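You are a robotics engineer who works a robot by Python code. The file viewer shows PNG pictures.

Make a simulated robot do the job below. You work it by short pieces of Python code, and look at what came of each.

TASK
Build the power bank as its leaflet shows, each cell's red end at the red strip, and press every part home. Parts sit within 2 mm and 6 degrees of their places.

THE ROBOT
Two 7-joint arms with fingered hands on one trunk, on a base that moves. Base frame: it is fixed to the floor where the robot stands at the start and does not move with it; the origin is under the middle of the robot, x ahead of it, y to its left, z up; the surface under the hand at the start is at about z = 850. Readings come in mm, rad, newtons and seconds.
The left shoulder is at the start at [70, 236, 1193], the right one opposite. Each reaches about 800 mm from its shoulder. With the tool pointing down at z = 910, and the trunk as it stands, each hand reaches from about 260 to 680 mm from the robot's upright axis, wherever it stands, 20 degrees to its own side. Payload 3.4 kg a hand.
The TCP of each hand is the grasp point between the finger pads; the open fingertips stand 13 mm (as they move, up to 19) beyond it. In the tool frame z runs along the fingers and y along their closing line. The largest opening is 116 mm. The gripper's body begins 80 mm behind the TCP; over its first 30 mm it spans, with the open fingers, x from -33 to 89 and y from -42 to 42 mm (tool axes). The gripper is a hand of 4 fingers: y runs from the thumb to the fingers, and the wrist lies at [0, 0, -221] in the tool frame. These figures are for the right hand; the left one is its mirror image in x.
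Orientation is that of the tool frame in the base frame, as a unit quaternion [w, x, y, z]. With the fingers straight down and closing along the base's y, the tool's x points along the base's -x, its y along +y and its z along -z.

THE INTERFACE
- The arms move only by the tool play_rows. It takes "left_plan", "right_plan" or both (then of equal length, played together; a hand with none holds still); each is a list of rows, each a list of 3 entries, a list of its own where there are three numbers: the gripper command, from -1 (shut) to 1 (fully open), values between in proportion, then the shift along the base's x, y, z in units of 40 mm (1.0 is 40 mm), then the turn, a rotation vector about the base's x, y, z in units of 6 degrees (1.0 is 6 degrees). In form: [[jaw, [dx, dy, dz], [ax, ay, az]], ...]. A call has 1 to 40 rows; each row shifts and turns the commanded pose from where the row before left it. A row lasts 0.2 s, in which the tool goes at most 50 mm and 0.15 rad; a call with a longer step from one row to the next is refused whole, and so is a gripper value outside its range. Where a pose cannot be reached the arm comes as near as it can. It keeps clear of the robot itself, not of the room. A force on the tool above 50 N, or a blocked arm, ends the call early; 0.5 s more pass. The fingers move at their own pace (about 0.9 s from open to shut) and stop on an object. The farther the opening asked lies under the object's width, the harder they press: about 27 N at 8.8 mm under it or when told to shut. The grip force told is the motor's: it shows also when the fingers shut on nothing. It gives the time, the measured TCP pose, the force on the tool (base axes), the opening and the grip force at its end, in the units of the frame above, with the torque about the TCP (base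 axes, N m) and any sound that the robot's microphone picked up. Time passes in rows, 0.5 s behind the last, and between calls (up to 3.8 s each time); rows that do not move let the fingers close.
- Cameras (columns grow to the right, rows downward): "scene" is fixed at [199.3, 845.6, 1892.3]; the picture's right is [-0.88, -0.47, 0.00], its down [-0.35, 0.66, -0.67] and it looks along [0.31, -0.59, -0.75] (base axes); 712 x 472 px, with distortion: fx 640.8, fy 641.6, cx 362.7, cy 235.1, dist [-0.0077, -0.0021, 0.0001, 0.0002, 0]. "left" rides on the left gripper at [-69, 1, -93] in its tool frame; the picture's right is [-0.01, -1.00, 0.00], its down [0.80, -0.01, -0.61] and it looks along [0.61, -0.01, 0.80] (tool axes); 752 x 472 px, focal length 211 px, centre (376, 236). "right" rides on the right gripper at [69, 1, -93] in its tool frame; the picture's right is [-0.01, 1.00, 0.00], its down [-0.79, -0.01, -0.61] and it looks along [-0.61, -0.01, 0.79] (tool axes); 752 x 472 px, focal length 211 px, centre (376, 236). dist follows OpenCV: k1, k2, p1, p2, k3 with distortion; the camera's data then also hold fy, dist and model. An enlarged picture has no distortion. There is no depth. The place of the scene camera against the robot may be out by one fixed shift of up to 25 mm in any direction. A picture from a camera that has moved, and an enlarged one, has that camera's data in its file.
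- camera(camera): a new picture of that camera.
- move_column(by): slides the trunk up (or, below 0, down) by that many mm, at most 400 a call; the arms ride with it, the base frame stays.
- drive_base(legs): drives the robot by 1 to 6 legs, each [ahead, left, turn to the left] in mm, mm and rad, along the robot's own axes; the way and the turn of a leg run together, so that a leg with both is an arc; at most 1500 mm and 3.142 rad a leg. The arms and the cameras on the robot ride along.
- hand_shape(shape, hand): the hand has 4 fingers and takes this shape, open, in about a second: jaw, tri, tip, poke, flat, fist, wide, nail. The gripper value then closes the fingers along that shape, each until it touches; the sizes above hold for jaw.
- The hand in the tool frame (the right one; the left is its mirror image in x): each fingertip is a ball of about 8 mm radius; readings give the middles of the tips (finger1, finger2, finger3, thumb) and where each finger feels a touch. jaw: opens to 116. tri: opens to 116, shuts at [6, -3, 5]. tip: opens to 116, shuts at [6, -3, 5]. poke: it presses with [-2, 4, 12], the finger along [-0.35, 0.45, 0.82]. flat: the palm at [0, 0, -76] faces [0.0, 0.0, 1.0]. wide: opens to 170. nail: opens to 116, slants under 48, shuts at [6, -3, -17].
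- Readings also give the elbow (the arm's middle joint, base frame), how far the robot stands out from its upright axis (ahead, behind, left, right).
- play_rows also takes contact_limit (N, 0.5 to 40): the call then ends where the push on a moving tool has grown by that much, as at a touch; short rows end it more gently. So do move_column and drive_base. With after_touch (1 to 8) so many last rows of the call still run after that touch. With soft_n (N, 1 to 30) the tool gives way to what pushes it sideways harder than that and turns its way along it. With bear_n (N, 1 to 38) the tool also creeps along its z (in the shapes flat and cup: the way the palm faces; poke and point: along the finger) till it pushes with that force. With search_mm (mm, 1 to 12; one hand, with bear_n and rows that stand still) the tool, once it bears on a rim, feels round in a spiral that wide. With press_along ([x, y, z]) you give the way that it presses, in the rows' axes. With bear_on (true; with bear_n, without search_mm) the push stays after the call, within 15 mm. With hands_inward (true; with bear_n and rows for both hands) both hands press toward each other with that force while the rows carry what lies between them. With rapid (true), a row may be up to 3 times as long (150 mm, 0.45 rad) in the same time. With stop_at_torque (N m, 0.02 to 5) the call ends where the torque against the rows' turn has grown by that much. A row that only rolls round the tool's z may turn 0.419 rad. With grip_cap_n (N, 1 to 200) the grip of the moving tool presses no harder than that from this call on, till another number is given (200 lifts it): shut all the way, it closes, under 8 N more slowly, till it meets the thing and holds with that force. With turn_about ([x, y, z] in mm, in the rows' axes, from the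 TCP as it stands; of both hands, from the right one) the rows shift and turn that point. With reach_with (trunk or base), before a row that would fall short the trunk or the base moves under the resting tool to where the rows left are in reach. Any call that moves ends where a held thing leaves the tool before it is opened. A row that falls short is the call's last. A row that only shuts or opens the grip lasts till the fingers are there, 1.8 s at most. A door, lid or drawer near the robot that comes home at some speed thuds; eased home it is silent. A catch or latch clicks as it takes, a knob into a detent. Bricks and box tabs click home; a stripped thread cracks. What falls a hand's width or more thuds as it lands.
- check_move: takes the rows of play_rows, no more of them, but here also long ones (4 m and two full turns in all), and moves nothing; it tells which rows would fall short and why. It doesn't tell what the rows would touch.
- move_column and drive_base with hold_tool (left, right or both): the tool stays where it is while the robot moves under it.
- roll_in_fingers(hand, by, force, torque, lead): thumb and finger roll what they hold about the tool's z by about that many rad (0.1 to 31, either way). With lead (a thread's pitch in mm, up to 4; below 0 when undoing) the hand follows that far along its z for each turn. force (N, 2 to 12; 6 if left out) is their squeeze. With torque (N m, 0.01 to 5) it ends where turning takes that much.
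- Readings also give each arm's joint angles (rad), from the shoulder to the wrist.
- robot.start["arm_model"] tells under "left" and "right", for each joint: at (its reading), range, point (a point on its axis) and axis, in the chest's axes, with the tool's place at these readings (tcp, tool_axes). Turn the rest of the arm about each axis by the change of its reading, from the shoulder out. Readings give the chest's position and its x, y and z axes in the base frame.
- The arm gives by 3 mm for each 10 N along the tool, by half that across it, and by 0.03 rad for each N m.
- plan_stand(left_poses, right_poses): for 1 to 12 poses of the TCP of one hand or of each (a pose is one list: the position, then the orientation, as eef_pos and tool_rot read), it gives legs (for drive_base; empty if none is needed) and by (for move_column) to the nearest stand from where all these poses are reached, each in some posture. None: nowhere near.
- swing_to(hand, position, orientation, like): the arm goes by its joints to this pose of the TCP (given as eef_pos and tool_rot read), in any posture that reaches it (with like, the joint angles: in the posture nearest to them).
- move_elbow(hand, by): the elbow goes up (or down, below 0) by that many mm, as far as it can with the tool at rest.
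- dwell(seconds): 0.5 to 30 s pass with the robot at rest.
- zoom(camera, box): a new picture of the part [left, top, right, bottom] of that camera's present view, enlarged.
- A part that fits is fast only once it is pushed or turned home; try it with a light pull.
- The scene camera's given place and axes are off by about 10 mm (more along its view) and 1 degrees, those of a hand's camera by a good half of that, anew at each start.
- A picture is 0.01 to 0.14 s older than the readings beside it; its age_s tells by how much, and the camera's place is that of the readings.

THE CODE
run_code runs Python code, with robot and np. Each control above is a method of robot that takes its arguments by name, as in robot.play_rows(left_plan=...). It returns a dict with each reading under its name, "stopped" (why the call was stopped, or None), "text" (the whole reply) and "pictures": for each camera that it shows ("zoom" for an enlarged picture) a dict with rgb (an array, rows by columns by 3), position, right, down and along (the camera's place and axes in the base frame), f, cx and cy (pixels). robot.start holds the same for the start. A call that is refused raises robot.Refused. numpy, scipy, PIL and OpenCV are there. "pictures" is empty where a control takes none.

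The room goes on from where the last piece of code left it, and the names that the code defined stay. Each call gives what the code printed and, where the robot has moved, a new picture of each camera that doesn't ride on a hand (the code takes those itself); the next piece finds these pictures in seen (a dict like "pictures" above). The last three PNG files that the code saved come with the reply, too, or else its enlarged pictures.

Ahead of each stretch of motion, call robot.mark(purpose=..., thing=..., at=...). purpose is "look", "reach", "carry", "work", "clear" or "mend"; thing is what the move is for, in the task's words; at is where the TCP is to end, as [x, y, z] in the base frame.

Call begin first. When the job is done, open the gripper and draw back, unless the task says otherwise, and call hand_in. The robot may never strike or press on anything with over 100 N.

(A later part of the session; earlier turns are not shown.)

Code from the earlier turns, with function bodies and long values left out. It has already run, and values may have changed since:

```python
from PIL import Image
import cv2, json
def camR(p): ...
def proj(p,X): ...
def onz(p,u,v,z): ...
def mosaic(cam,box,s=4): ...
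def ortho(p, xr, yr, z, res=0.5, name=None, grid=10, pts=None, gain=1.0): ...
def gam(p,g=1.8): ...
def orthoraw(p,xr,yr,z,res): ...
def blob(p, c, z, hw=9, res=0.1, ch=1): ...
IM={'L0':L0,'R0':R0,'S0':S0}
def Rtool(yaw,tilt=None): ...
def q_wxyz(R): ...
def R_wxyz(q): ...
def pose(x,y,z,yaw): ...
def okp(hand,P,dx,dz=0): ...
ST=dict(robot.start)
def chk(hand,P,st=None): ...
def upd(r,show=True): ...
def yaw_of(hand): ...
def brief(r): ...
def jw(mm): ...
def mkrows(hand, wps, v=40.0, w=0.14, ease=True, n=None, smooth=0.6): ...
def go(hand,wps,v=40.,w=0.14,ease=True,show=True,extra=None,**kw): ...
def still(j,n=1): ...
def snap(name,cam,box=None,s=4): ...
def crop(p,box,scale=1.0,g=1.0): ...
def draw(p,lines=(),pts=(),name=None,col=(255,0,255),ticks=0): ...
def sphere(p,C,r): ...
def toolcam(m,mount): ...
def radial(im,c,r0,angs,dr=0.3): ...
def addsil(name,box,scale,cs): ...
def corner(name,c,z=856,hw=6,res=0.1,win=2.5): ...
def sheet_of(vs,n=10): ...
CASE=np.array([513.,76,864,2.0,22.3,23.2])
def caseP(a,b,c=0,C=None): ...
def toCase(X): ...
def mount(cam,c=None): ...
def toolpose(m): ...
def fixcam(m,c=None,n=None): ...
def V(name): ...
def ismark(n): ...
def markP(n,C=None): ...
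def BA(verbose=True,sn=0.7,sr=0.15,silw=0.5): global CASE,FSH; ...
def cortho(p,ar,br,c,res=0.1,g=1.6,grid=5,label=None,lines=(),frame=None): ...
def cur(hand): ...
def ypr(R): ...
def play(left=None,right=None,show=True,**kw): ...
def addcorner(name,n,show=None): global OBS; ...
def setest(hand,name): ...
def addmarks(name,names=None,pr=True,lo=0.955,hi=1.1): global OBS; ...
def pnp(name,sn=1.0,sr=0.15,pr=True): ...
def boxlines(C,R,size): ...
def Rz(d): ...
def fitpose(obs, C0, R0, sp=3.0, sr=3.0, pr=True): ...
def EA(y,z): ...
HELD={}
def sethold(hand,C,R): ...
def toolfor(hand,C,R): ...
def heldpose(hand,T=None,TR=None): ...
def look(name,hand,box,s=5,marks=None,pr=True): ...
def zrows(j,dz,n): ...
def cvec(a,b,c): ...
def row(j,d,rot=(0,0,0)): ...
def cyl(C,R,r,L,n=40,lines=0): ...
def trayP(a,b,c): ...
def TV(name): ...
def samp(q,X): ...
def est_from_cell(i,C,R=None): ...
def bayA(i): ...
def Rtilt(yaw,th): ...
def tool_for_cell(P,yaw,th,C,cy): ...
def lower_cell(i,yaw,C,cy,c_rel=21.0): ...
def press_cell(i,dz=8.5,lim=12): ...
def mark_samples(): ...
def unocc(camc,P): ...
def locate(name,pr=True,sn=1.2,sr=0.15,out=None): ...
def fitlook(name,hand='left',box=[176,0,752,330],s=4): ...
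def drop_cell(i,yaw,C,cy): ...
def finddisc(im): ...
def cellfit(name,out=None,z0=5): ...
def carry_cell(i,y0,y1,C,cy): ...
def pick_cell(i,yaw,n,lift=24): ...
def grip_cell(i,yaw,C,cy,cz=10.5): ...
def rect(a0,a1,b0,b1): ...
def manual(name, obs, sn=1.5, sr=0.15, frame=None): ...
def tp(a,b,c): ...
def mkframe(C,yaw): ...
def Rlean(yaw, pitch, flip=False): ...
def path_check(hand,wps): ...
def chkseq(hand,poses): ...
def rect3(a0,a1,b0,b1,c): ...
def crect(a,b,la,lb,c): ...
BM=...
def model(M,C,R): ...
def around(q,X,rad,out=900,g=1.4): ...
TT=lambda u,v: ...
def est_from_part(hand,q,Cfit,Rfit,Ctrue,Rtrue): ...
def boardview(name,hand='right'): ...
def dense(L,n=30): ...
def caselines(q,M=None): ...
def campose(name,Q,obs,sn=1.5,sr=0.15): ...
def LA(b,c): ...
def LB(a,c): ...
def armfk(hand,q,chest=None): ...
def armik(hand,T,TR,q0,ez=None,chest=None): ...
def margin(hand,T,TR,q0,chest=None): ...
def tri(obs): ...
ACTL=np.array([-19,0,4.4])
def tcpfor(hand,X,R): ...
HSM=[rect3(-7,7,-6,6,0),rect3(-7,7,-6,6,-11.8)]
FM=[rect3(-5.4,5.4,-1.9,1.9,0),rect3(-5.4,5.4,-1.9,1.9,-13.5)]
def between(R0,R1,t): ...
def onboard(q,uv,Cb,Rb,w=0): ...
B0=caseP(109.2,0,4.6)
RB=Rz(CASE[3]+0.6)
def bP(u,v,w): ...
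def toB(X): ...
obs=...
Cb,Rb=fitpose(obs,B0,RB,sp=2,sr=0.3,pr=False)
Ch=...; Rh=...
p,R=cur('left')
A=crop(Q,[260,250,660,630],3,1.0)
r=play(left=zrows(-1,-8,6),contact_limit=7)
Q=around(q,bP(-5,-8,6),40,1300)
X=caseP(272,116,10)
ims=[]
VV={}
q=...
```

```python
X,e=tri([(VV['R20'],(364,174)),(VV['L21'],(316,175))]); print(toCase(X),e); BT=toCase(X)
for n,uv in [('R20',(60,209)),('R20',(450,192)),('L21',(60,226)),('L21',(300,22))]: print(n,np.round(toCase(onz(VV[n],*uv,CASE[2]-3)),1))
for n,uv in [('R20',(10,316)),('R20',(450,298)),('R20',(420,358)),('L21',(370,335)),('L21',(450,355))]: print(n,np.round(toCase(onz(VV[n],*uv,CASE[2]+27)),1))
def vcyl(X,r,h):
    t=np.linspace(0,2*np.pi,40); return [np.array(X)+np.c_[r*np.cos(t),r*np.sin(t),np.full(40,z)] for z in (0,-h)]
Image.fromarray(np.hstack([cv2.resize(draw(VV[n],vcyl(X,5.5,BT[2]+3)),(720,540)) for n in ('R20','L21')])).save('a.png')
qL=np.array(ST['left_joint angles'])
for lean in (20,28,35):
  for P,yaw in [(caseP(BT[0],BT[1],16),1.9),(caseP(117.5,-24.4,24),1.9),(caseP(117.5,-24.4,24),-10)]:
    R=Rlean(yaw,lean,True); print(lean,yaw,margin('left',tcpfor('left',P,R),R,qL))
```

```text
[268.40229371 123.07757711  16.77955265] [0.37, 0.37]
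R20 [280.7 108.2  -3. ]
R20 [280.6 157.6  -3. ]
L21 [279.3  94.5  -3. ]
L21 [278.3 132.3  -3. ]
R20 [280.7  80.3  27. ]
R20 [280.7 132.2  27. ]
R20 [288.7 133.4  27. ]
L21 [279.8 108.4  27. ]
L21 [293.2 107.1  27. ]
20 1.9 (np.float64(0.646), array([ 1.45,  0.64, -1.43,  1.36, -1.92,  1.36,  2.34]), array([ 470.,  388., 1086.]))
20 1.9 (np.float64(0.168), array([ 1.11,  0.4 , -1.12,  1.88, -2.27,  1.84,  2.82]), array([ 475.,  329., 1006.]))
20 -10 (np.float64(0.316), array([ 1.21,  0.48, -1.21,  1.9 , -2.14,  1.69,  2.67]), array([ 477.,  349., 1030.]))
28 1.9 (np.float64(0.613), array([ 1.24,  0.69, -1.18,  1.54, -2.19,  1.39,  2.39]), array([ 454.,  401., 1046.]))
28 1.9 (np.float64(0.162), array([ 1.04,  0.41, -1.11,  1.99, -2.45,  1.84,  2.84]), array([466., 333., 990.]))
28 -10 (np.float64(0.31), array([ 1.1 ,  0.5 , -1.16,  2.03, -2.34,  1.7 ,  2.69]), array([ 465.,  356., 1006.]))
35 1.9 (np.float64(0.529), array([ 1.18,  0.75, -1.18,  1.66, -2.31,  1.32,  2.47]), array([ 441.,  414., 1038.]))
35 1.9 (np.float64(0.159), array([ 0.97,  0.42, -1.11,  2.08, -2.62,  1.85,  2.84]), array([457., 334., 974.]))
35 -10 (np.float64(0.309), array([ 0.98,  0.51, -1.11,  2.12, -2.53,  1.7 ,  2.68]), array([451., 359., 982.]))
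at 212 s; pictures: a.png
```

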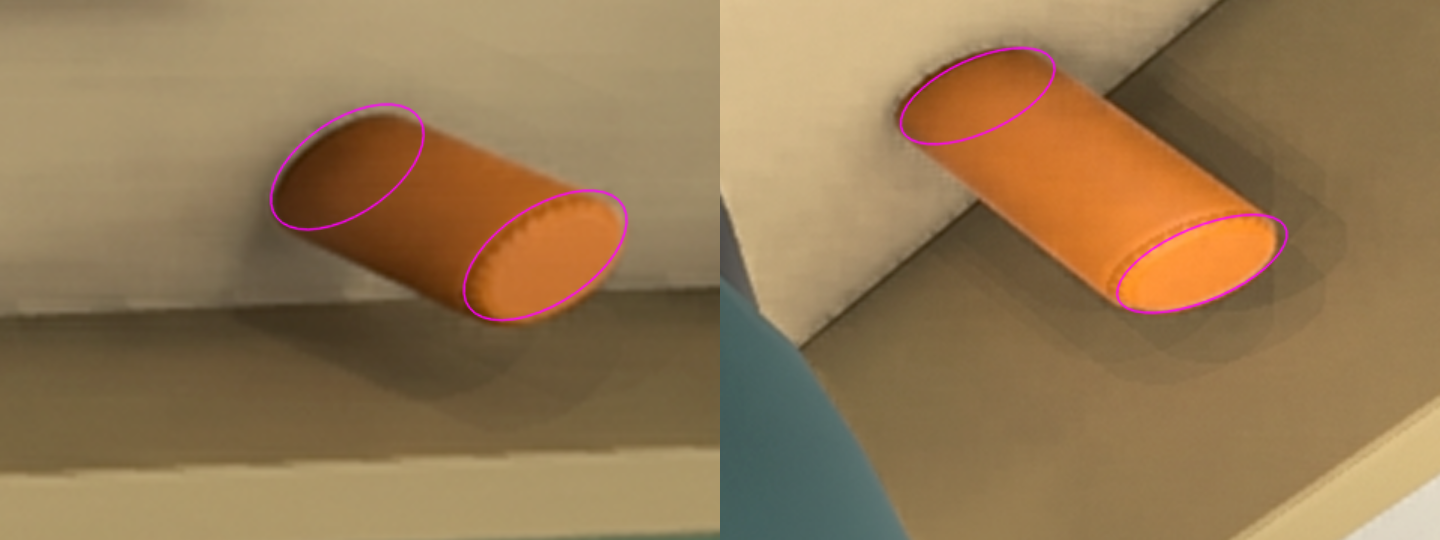

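```python
pl,Rl=cur('left'); pr,Rr=cur('right')
RL=Rlean(CASE[3],25,True); TL=tcpfor('left',caseP(268.4,123.1,36),RL)
TRr,RR=toolfor('right',bP(-9,-0.8,13.5+15),RB*Rz(90))
robot.mark(purpose='carry',thing='fuse',at=[float(x) for x in toolfor('right',bP(-9,-0.8,13.5+6),RB*Rz(90))[0]])
rl=mkrows('left',[(pl+[0,0,22],Rl,None),(TL+[-40,-35,16],between(Rl,RL,0.9),jw(22)),(TL,RL,jw(22))],v=25,w=0.12)
rr=still(-1,3)+mkrows('right',[(TRr+[0,-20,20],RR,None),(TRr,RR,None)],v=17,w=0.1)
print(len(rl),len(rr))
r=play(left=rl,right=rr); print(r.get('heard'))
snap('L44','left'); snap('R44','right')
q=V('R44'); Cq,Rq=heldpose('right',q['T'],q['TR']); print(toB(Cq))
Q=around(q,bP(-5,-8,8),40,1300); draw(Q,model(BM,B0,RB)+model(FM,Cq,Rq),name='a.png',ticks=100)
q2=V('L44'); Q2=around(q2,caseP(268.4,123.1,16),40,1000); draw(Q2,vcyl(caseP(*BT),5.5,19.8),name='b.png',ticks=100)
```

```text
12 14
t=215.5 stopped=None
  left pos [790.9, 210.6, 906.9] ypr [-178.21   25.44   -0.42] F [0.5, 0.8, -0.1] M [0.0, 0.01, 0.01] open 22.0 grip 0.1 elbow [463.9, 401.7, 1075.5]
  right pos [611.0, 96.8, 903.4] ypr [ 91.6  -22.37   1.5 ] F [-0.4, 1.1, 0.3] M [0.03, -0.01, 0.04] open 0.0 grip 4.2 elbow [489.7, -248.5, 1006.1]
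  * right_touch : [[19.3, 2.7, 4.5], None, None, [19.5, -1.7, 5.4]]
  * left joints allow a turn about the tool's z of : [5.411, -0.698]
  * right joints allow a turn about the tool's z of : [2.094, -4.189]
  est left [791.6 212.  909.5] case [283.8 123.1  48. ] reading in case [283.  121.7  45.4]
  est right [613.6  97.7 903.2] case [102.   14.8  41.7] reading in case [99.4 14.  41.9]
None
[-8.78322973 -2.07206359 28.03742939]
at 216 s; pictures: scene, a.png, b.png
```

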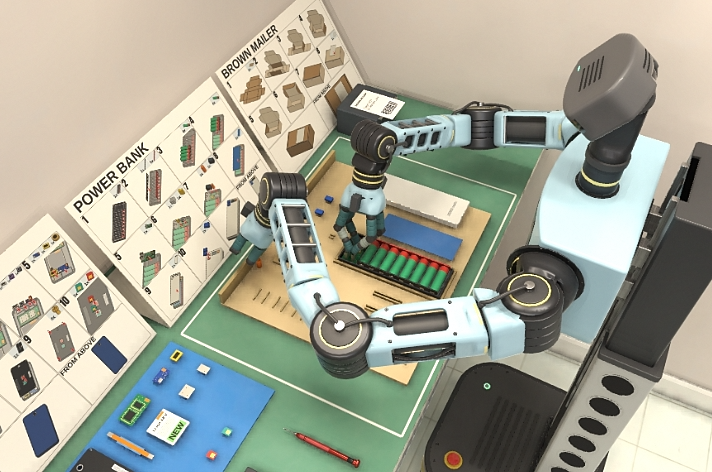

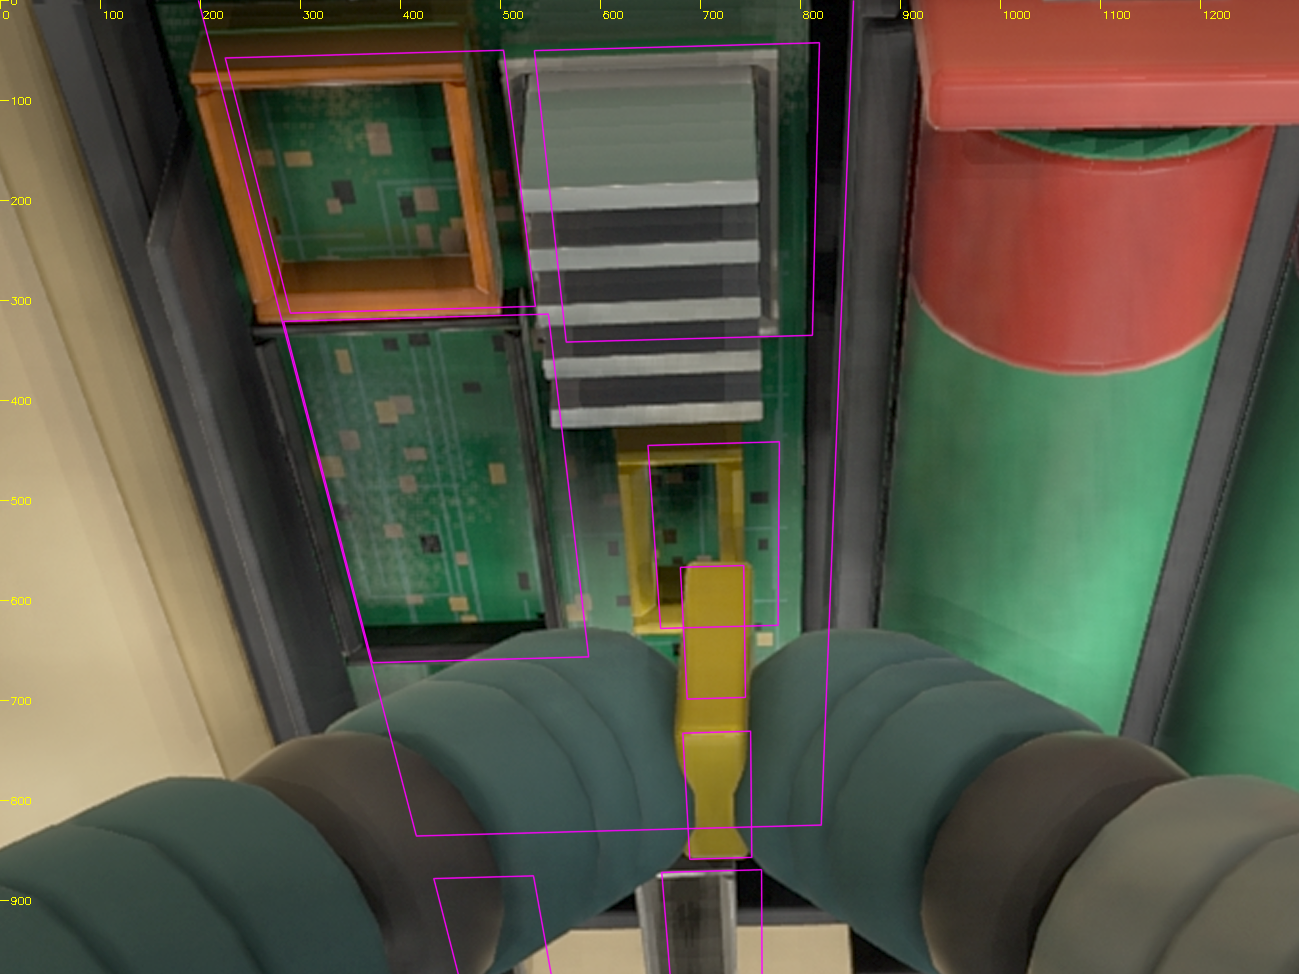

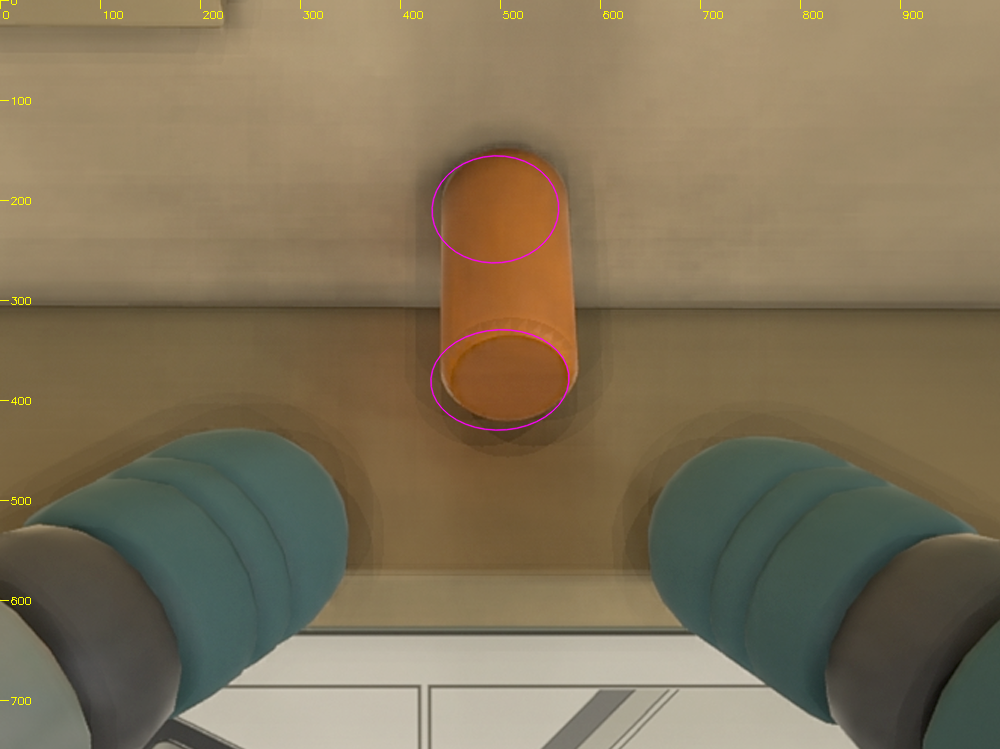

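```python
A=crop(Q,[560,400,860,900],2.4,1.2); draw(A,name='a.png',ticks=100)
obs=[(Q,(15.45,-31.55,3.5),(190,73)),(Q,(1.15,-31.55,3.5),(464,67)),(Q,(15.45,-17.25,3.5),(255,322)),(Q,(1.15,-17.25,3.5),(501,314)),(Q,(-0.3,-30.27,1.2),(500,60)),(Q,(-15.15,-30.27,1.2),(777,50)),
(Q,(-4.9,-8.3,4.5),(617,452)),(Q,(-13.1,-8.3,4.5),(742,448)),(Q,(-4.9,6.7,4.5),(633,634)),(Q,(-11.5,15.9,18.7),(737,872)),(Q,(16.1,10.6,3),(343,664)),(Q,((-17,-33,0),(-17,33,0)),(806,500))]
Cb,Rb=fitpose(obs,B0,RB,sp=2,sr=0.3)
draw(Q,model(BM,Cb,Rb),name='b.png')
# yellow socket in the left view L43
q3=V('L43'); Q3=around(q3,bP(-5,-8,6),40,1300); A3=crop(Q3,[620,310,940,530],3.5,1.0); draw(A3,name='c.png',ticks=100)
```

```text
pos(case) [111.23   0.53   4.42] ypr(case) [ 0.74 -0.14 -0.21] sd [0.07 0.22 0.27 0.27 0.26 0.15]
 res [ 0.12  0.11 -0.02  0.25 -0.15  0.02 -0.01 -0.02  0.12 -0.09 -0.07 -0.13
  0.07  0.02 -0.29  0.03  0.04  0.09  0.22 -0.04 -0.25 -0.23 -0.15]
at 216 s; pictures: a.png, b.png, c.png
```

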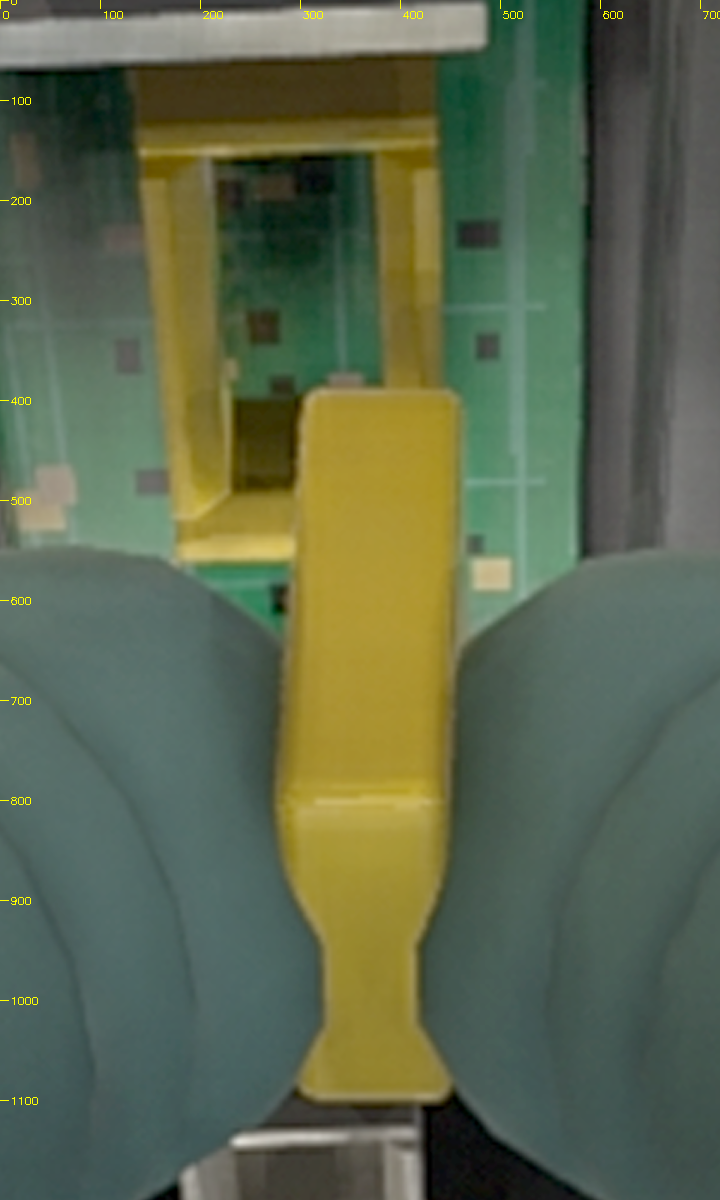

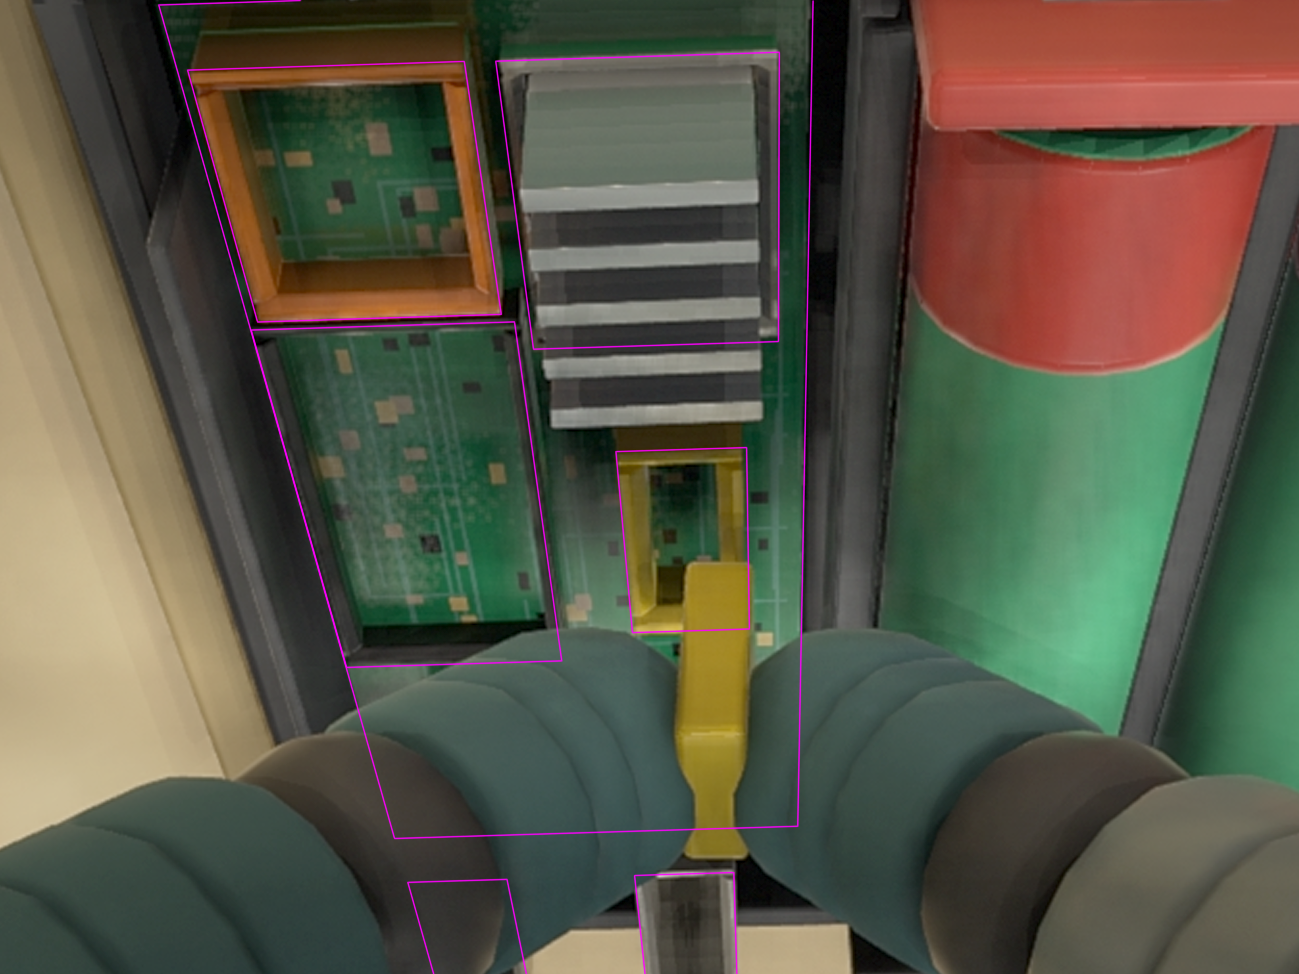

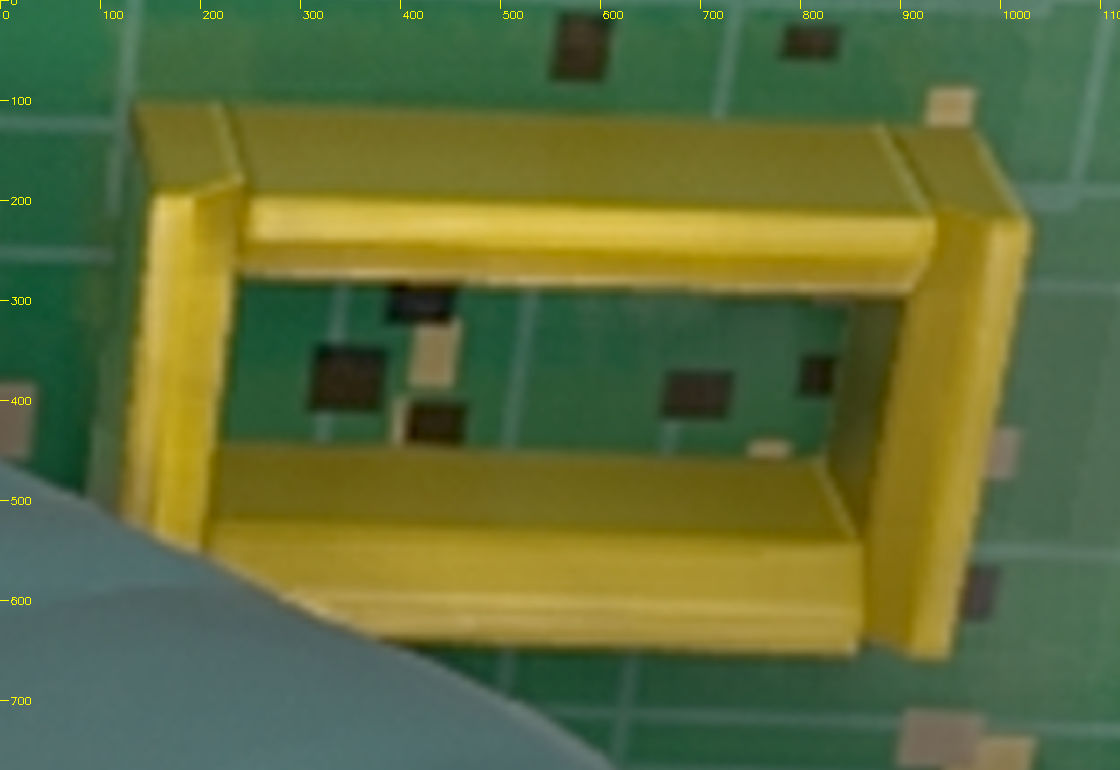

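```python
def fusefit(A,px,C0,R0):
    M=[(-5.4,-2,0),(-5.4,2,0),(5.4,2,0),(5.4,-2,0),(-5.4,-2,-13.5),(-5.4,2,-13.5)]
    return fitpose([(A,m,p) for m,p in zip(M,px)],C0,R0,sp=0.7,sr=3)
Cf2,Rf2=fusefit(A,[(276,797),(450,797),(456,1103),(292,1103),(302,391),(462,390)],Cq,Rq)
print('base centre',Rb.inv().apply(Cf2+Rf2.apply([0,0,-13.5])-Cb),(Rb.inv()*Rf2).as_euler('ZYX',degrees=True))
print('old',Rb.inv().apply(Cq+Rq.apply([0,0,-13.5])-Cb),(Rb.inv()*Rq).as_euler('ZYX',degrees=True))
print('balls',np.round(Rb.inv().apply(Q['T']+Q['TR'].apply(np.array(ST['right_fingertips']))-Cb),1),ST['right_fingertips'])
for uv,w in [((137,125),4.5),((436,118),4.5),((176,562),4.5),((232,492),3.3),((213,157),3.3),((373,153),3.3)]: print(np.round(onboard(A,uv,Cb,Rb,w),2))
print(Rb.inv().apply(caseP(77.7,0,9.05)+cvec(2,0.5,-0.2)-Cb))
cell=[np.array([Cb+Rb.apply([-31.6+9.1*np.cos(t),v,4.5+9.1*np.sin(t)]) for t in np.linspace(0,np.pi,30)]) for v in (-20,-10,0,10)]
draw(Q,cell+model(FM,Cf2,Rf2),name='a.png')
```

```text
pos(case) [100.73  -2.63  33.05] ypr(case) [90.47  0.1   2.67] sd [0.08 0.43 0.42 0.78 0.62 0.78]
 res [-0.03  0.    0.   -0.03  0.07  0.07 -0.1   0.11  0.04 -0.05  0.01 -0.1 ]
base centre [-11.12898843  -3.10770985  15.16453526] [89.73075903 -0.11031009  2.80874534]
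old [-10.72152819  -2.52915078  14.73891328] [89.74660286 -0.5639597  -0.13733789]
balls [[-18.5  -2.8  26.5]
 [-13.9  32.4  40.3]
 [ -1.9  32.1  40.5]
 [ -3.   -3.2  24.7]] [[18.7, 9.3, 3.9], [-19.1, 5.4, 4.5], [-19.1, -6.6, 4.0], [19.5, -6.2, 5.1]]
[-4.97 -8.26  4.5 ]
[-12.79  -8.19   4.5 ]
[-4.95  6.85  4.5 ]
[-6.68  5.36  3.3 ]
[-6.83 -6.24  3.3 ]
[-11.1   -6.21   3.3 ]
[-31.51346445   0.3569216    4.51073606]
at 216 s; pictures: a.png
```

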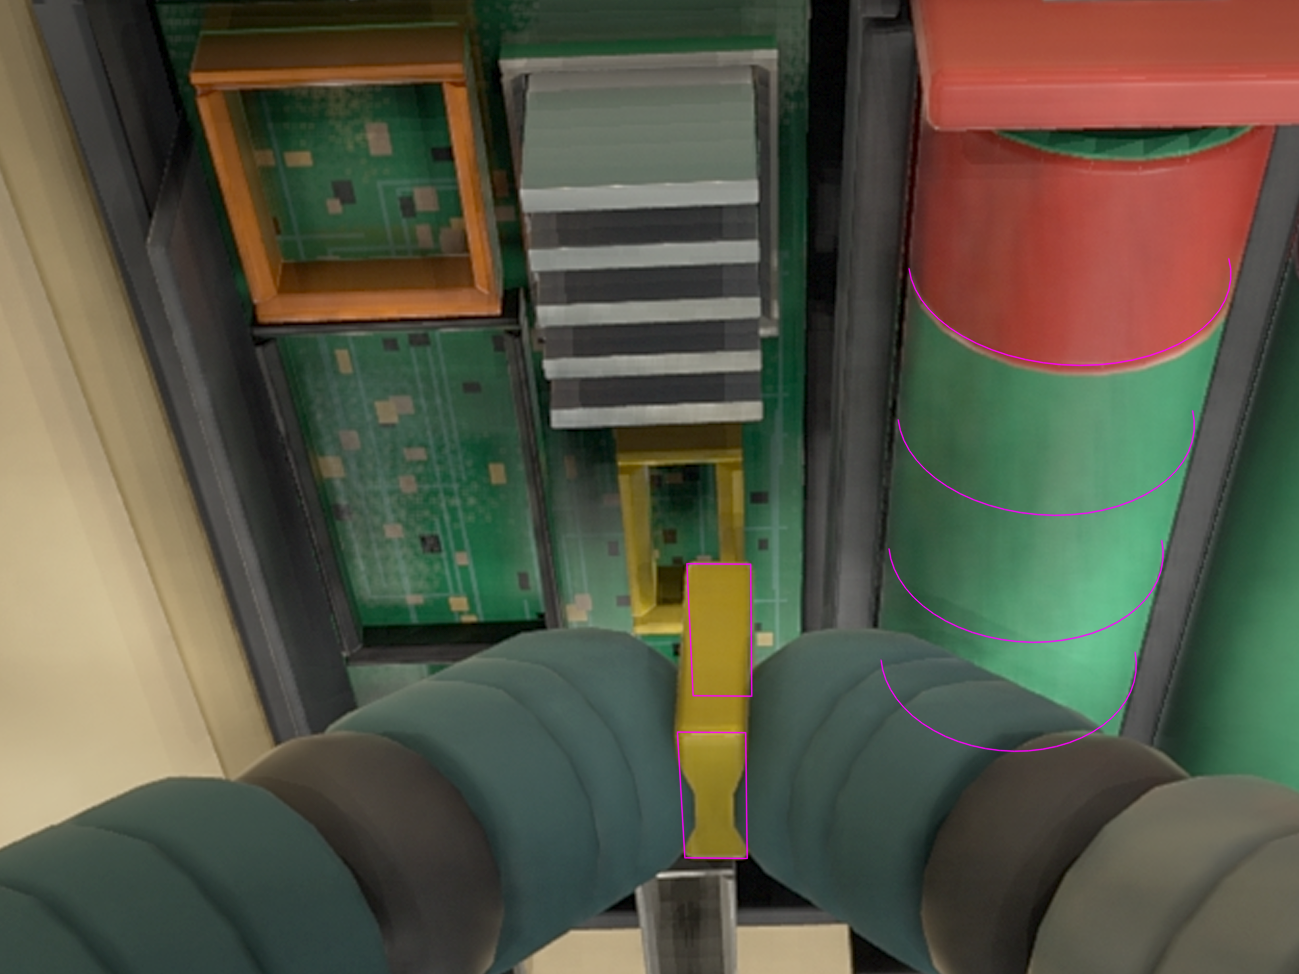

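```python
Cm=Cf2*0.7+Cq*0.3; Cm=Cm+Rb.apply([1,0,0])*((Cf2-Cm)@Rb.apply([1,0,0]))
HELD['right']=(Q['TR'].inv().apply(Cm+Rf2.apply([0,0,-13.5])-Q['T']),Q['TR'].inv()*Rf2)   # base centre
est_from_part('right',Q,Cb,Rb,B0,RB)
Rfu=RB*Rb.inv()*Rf2
TRr,RR=toolfor('right',bP(-8.9,-0.6,6.5),Rfu)
r=go('right',[(TRr+[0,0,4],RR,None),(TRr,RR,None)],v=5,contact_limit=2.5)
snap('R45','right'); q=V('R45'); Cq,Rq=heldpose('right',q['T'],q['TR']); Cq=Cq+Rq.apply([0,0,13.5]); print(toB(Cq))
Q=around(q,bP(-5,-8,8),40,1300); draw(Q,name='a.png',ticks=100)
A=crop(Q,[560,400,860,900],2.4,1.2); draw(A,name='b.png',ticks=100)
```

```text
t=216.7 stopped=None
  left pos [790.9, 210.5, 907.0] ypr [-178.21   25.44   -0.42] F [-0.8, -0.1, -1.0] M [-0.01, -0.02, -0.01] open 22.0 grip 0.0 elbow [463.9, 401.7, 1075.5]
  right pos [614.2, 99.1, 893.6] ypr [ 91.61 -22.21   1.5 ] F [0.8, 0.4, -0.1] M [-0.04, 0.03, -0.04] open 0.0 grip 4.5 elbow [486.0, -243.9, 1005.4]
  * right_touch : [[19.4, 3.1, 5.4], None, None, [18.7, -0.2, 5.0]]
  * right joints allow a turn about the tool's z of : [1.92, -4.189]
  est right [614.1  98.1 894.6] case [102.5  15.2  33.1] reading in case [102.7  16.2  32.1]
[-6.77282783  1.52886459 19.40769092]
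at 217 s; pictures: scene, a.png, b.png
```

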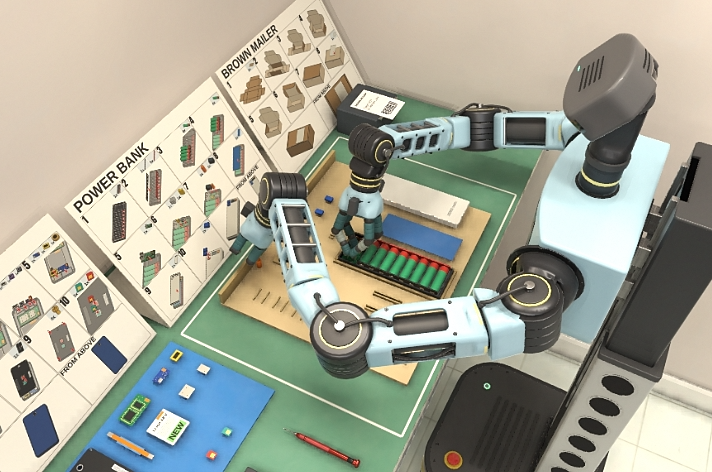

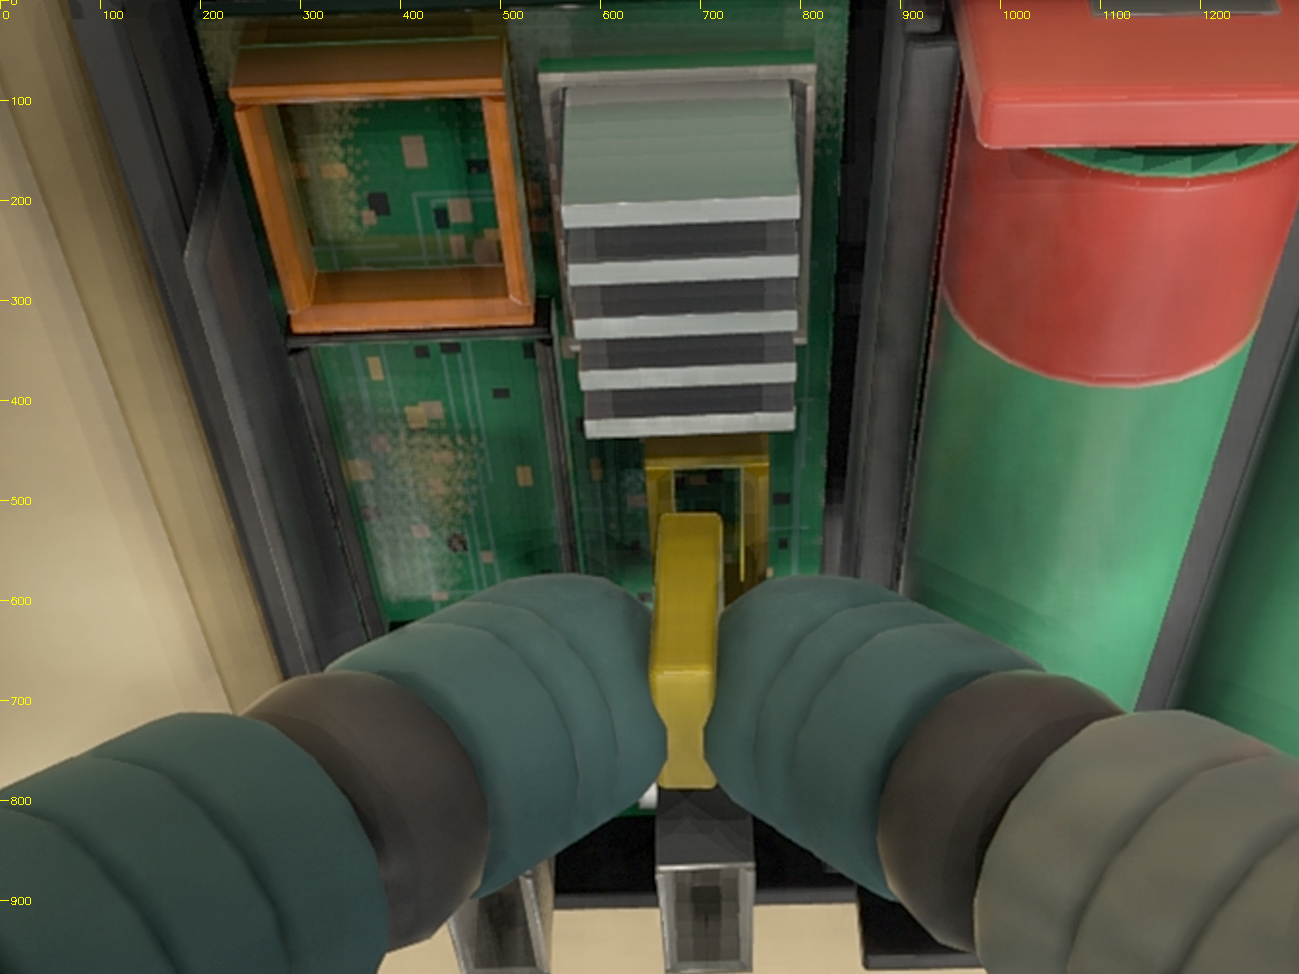

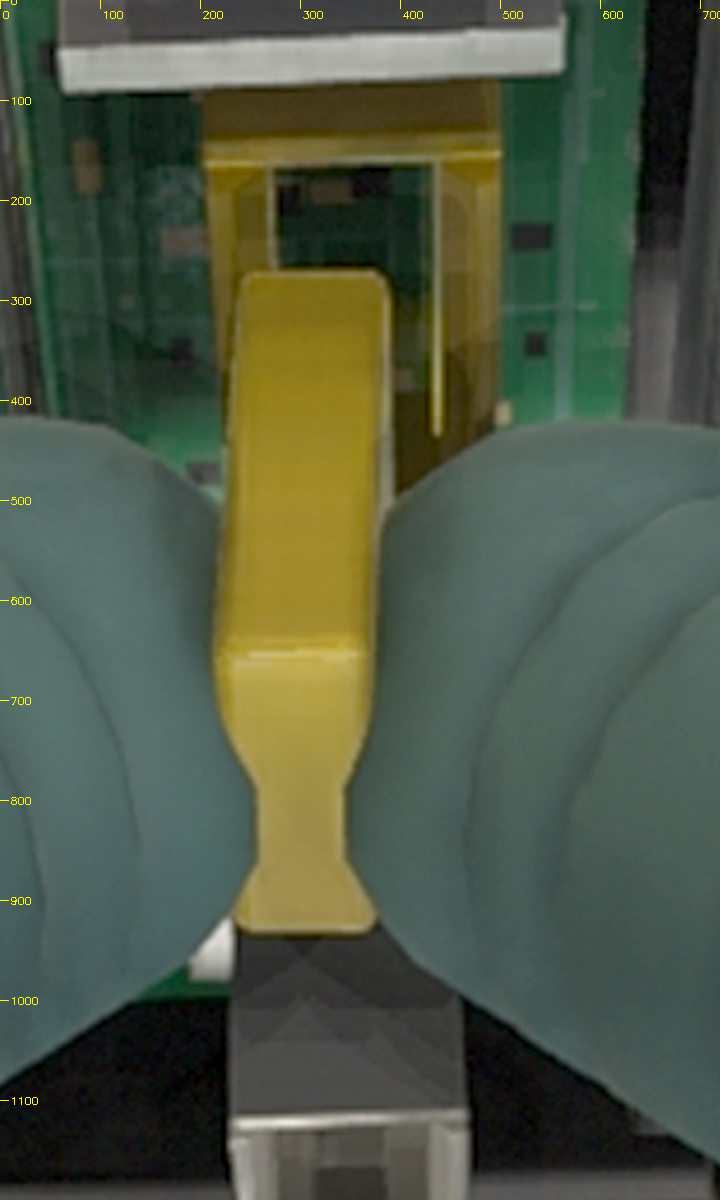

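```python
obs=[(Q,(15.45,-31.55,3.5),(228,90)),(Q,(1.15,-31.55,3.5),(503,82)),(Q,(15.45,-17.25,3.5),(292,334)),(Q,(1.15,-17.25,3.5),(534,325)),(Q,(-0.3,-30.27,1.2),(539,74)),(Q,(-15.15,-30.27,1.2),(816,64)),
(A,(-4.95,-8.25,4.5),(201,142)),(A,(-12.8,-8.25,4.5),(500,130)),(A,(-11.5,15.9,18.7),(472,1110)),(A,(-4.5,15.9,18.7),(228,1120)),(Q,((-17,-33,0),(-17,33,0)),(826,500))]
Cb,Rb=fitpose(obs,B0,RB,sp=2,sr=0.3)
Cf2,Rf2=fusefit(A,[(212,650),(377,647),(381,932),(231,936),(240,272),(388,269)],Cq,Rq)
print('base centre',Rb.inv().apply(Cf2+Rf2.apply([0,0,-13.5])-Cb),(Rb.inv()*Rf2).as_euler('ZYX',degrees=True))
print('old',Rb.inv().apply(Cq+Rq.apply([0,0,-13.5])-Cb),(Rb.inv()*Rq).as_euler('ZYX',degrees=True))
print('balls',np.round(Rb.inv().apply(Q['T']+Q['TR'].apply(np.array(ST['right_fingertips']))-Cb),1),ST['right_fingertips'])
```

```text
pos(case) [109.39   1.65   3.7 ] ypr(case) [ 0.87 -0.15 -0.17] sd [0.07 0.2  0.23 0.28 0.27 0.17]
 res [ 0.02  0.13 -0.05  0.2  -0.06  0.06 -0.02  0.01  0.16 -0.16  0.02 -0.18
 -0.09  0.08 -0.    0.02  0.14 -0.12 -0.18 -0.05 -0.1 ]
pos(case) [102.39   0.98  24.41] ypr(case) [90.86  0.23  3.08] sd [0.08 0.44 0.42 0.8  0.63 0.77]
 res [-0.06  0.03  0.06 -0.07  0.03  0.02 -0.07  0.17  0.05 -0.02 -0.01 -0.12]
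base centre [-7.71803763 -0.6388822   7.24312389] [8.99824566e+01 5.42591537e-02 3.23403618e+00]
old [-7.62108087 -0.16301105  6.84226399] [8.96744520e+01 8.03761012e-02 2.95127658e+00]
balls [[-14.9   0.1  18.3]
 [-10.3  35.2  32. ]
 [  1.7  34.9  32.1]
 [  0.5  -0.3  16.5]] [[18.7, 9.3, 3.9], [-19.1, 5.4, 4.5], [-19.1, -6.6, 4.0], [19.5, -6.2, 5.1]]
at 217 s; pictures: none, as the robot has not moved
```

```python
r=play(right=[row(-1,RB.apply([-1.1,0,-0.6])),row(-1,[0,0,-1.4])],contact_limit=2.5)
snap('R46','right'); q=V('R46')
Q=around(q,bP(-5,-8,8),40,1300)
A=crop(Q,[560,400,860,900],2.4,1.2); draw(A,name='b.png',ticks=100)
```

```text
t=217.7 stopped=None
  left pos [791.0, 210.6, 906.9] ypr [-178.21   25.44   -0.42] F [0.0, 0.1, -0.3] M [0.0, -0.05, 0.01] open 22.0 grip 0.0 elbow [463.9, 401.7, 1075.5]
  right pos [613.2, 98.4, 890.1] ypr [ 91.61 -22.21   1.5 ] F [0.3, 0.3, 0.0] M [-0.02, -0.02, -0.02] open 0.0 grip 4.8 elbow [486.2, -245.4, 1001.7]
  * right_touch : [[18.7, 3.6, 4.6], None, None, [18.9, -0.8, 5.5]]
  * right joints allow a turn about the tool's z of : [2.094, -4.189]
  est right [613.   98.1 892.6] case [101.4  15.2  31.1] reading in case [101.7  15.5  28.6]
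at 218 s; pictures: scene, b.png
```

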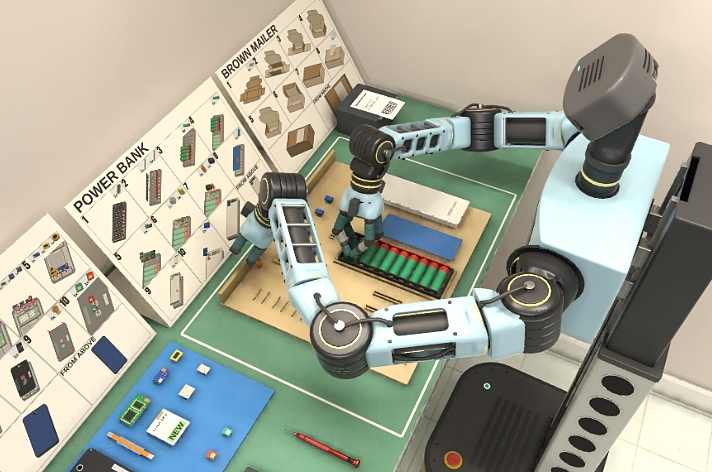

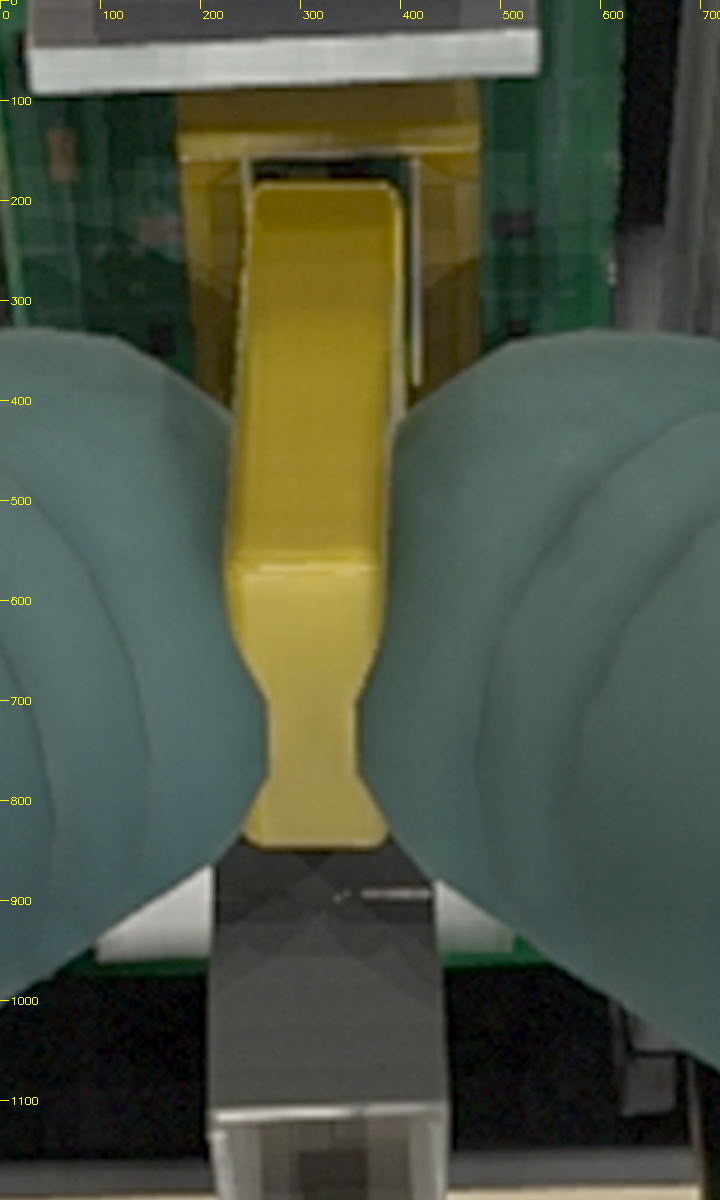

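```python
r=play(right=zrows(-1,-3.0,4),contact_limit=2.5); print(r.get('heard'),ST['right_fingertips'])
snap('R47','right'); q=V('R47')
Q=around(q,bP(-5,-8,8),40,1300)
A=crop(Q,[460,400,960,900],2.0,1.2); draw(A,name='b.png',ticks=100)
```

```text
t=219.2 stopped=stopped in row 4 (right hand): the force on the tool changed by as much as was asked; the commanded pose now lies on the row's line, as far along as the tool got
  left pos [791.0, 210.4, 907.0] ypr [-178.21   25.44   -0.42] F [-0.1, 1.1, 0.6] M [-0.01, -0.01, 0.01] open 22.0 grip 0.0 elbow [463.9, 401.7, 1075.5]
  right pos [614.2, 99.7, 890.6] ypr [ 91.61 -22.21   1.5 ] F [0.0, -0.8, 0.7] M [0.01, 0.0, 0.03] open 0.0 grip 6.9 elbow [485.8, -244.3, 1003.7]
  * right_touch : [[18.1, 4.2, 4.8], None, None, [18.1, 0.3, 4.3]]
  * right joints allow a turn about the tool's z of : [2.094, -4.189]
  * stopped in row 4 (right hand) : the force on the tool changed by as much as was asked; the commanded pose now lies on the row's line, as far along as the tool got
  est right [614.2  99.7 890.6] case [102.7  16.8  29.1] reading in case [102.7  16.8  29.1]
None [[18.7, 9.3, 3.9], [-18.8, 5.3, 3.8], [-19.1, -6.3, 4.1], [18.1, -5.8, 3.7]]
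at 219 s; pictures: scene, b.png
```

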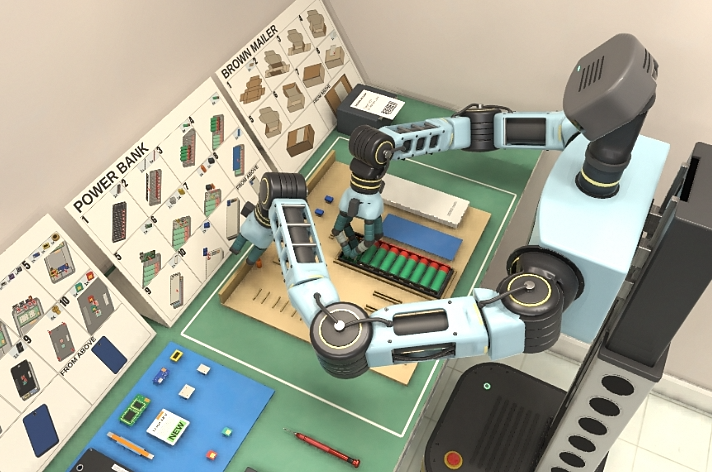

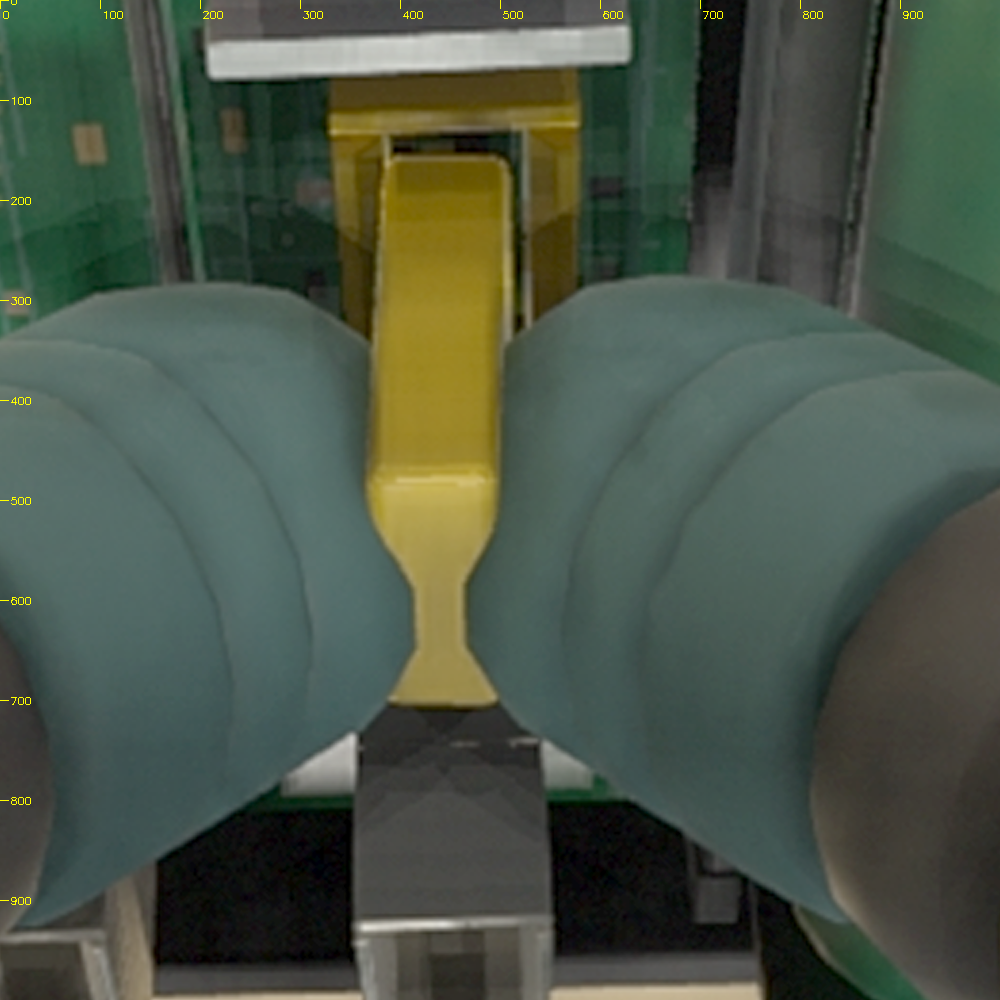

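```python
r=play(right=[row(jw(2),[0,0,0]),row(jw(5),[0,0,0.2]),row(jw(8),[0,0,0.5]),row(jw(9),[0,0,1.0])]); print(r.get('heard'),ST['right_fingertips'])
snap('R48','right'); q=V('R48')
Q=around(q,bP(-5,-8,8),40,1300); draw(Q,name='a.png',ticks=100)
A=crop(Q,[460,400,960,900],2.0,1.2); draw(A,name='b.png',ticks=100)
```

```text
t=221.2 stopped=None
  left pos [791.2, 210.5, 906.8] ypr [-178.21   25.44   -0.42] F [0.3, 0.5, -0.8] M [0.02, 0.01, -0.01] open 22.0 grip 0.0 elbow [461.8, 403.7, 1079.1]
  right pos [615.1, 98.4, 892.3] ypr [ 91.76 -22.13   1.56] F [2.7, 0.8, 1.3] M [0.0, -0.01, 0.04] open 7.6 grip 0.1 elbow [486.7, -245.2, 1003.2]
  * right_touch : [[23.5, 20.3, 8.3], None, None, None]
  * right joints allow a turn about the tool's z of : [2.094, -4.189]
  est right [614.2  99.7 892.3] case [102.7  16.8  30.8] reading in case [103.6  15.5  30.8]
None [[19.3, 14.3, 4.2], [-19.1, 10.3, 4.1], [-18.8, -10.4, 3.6], [18.1, -11.2, 5.0]]
at 221 s; pictures: scene, a.png, b.png
```

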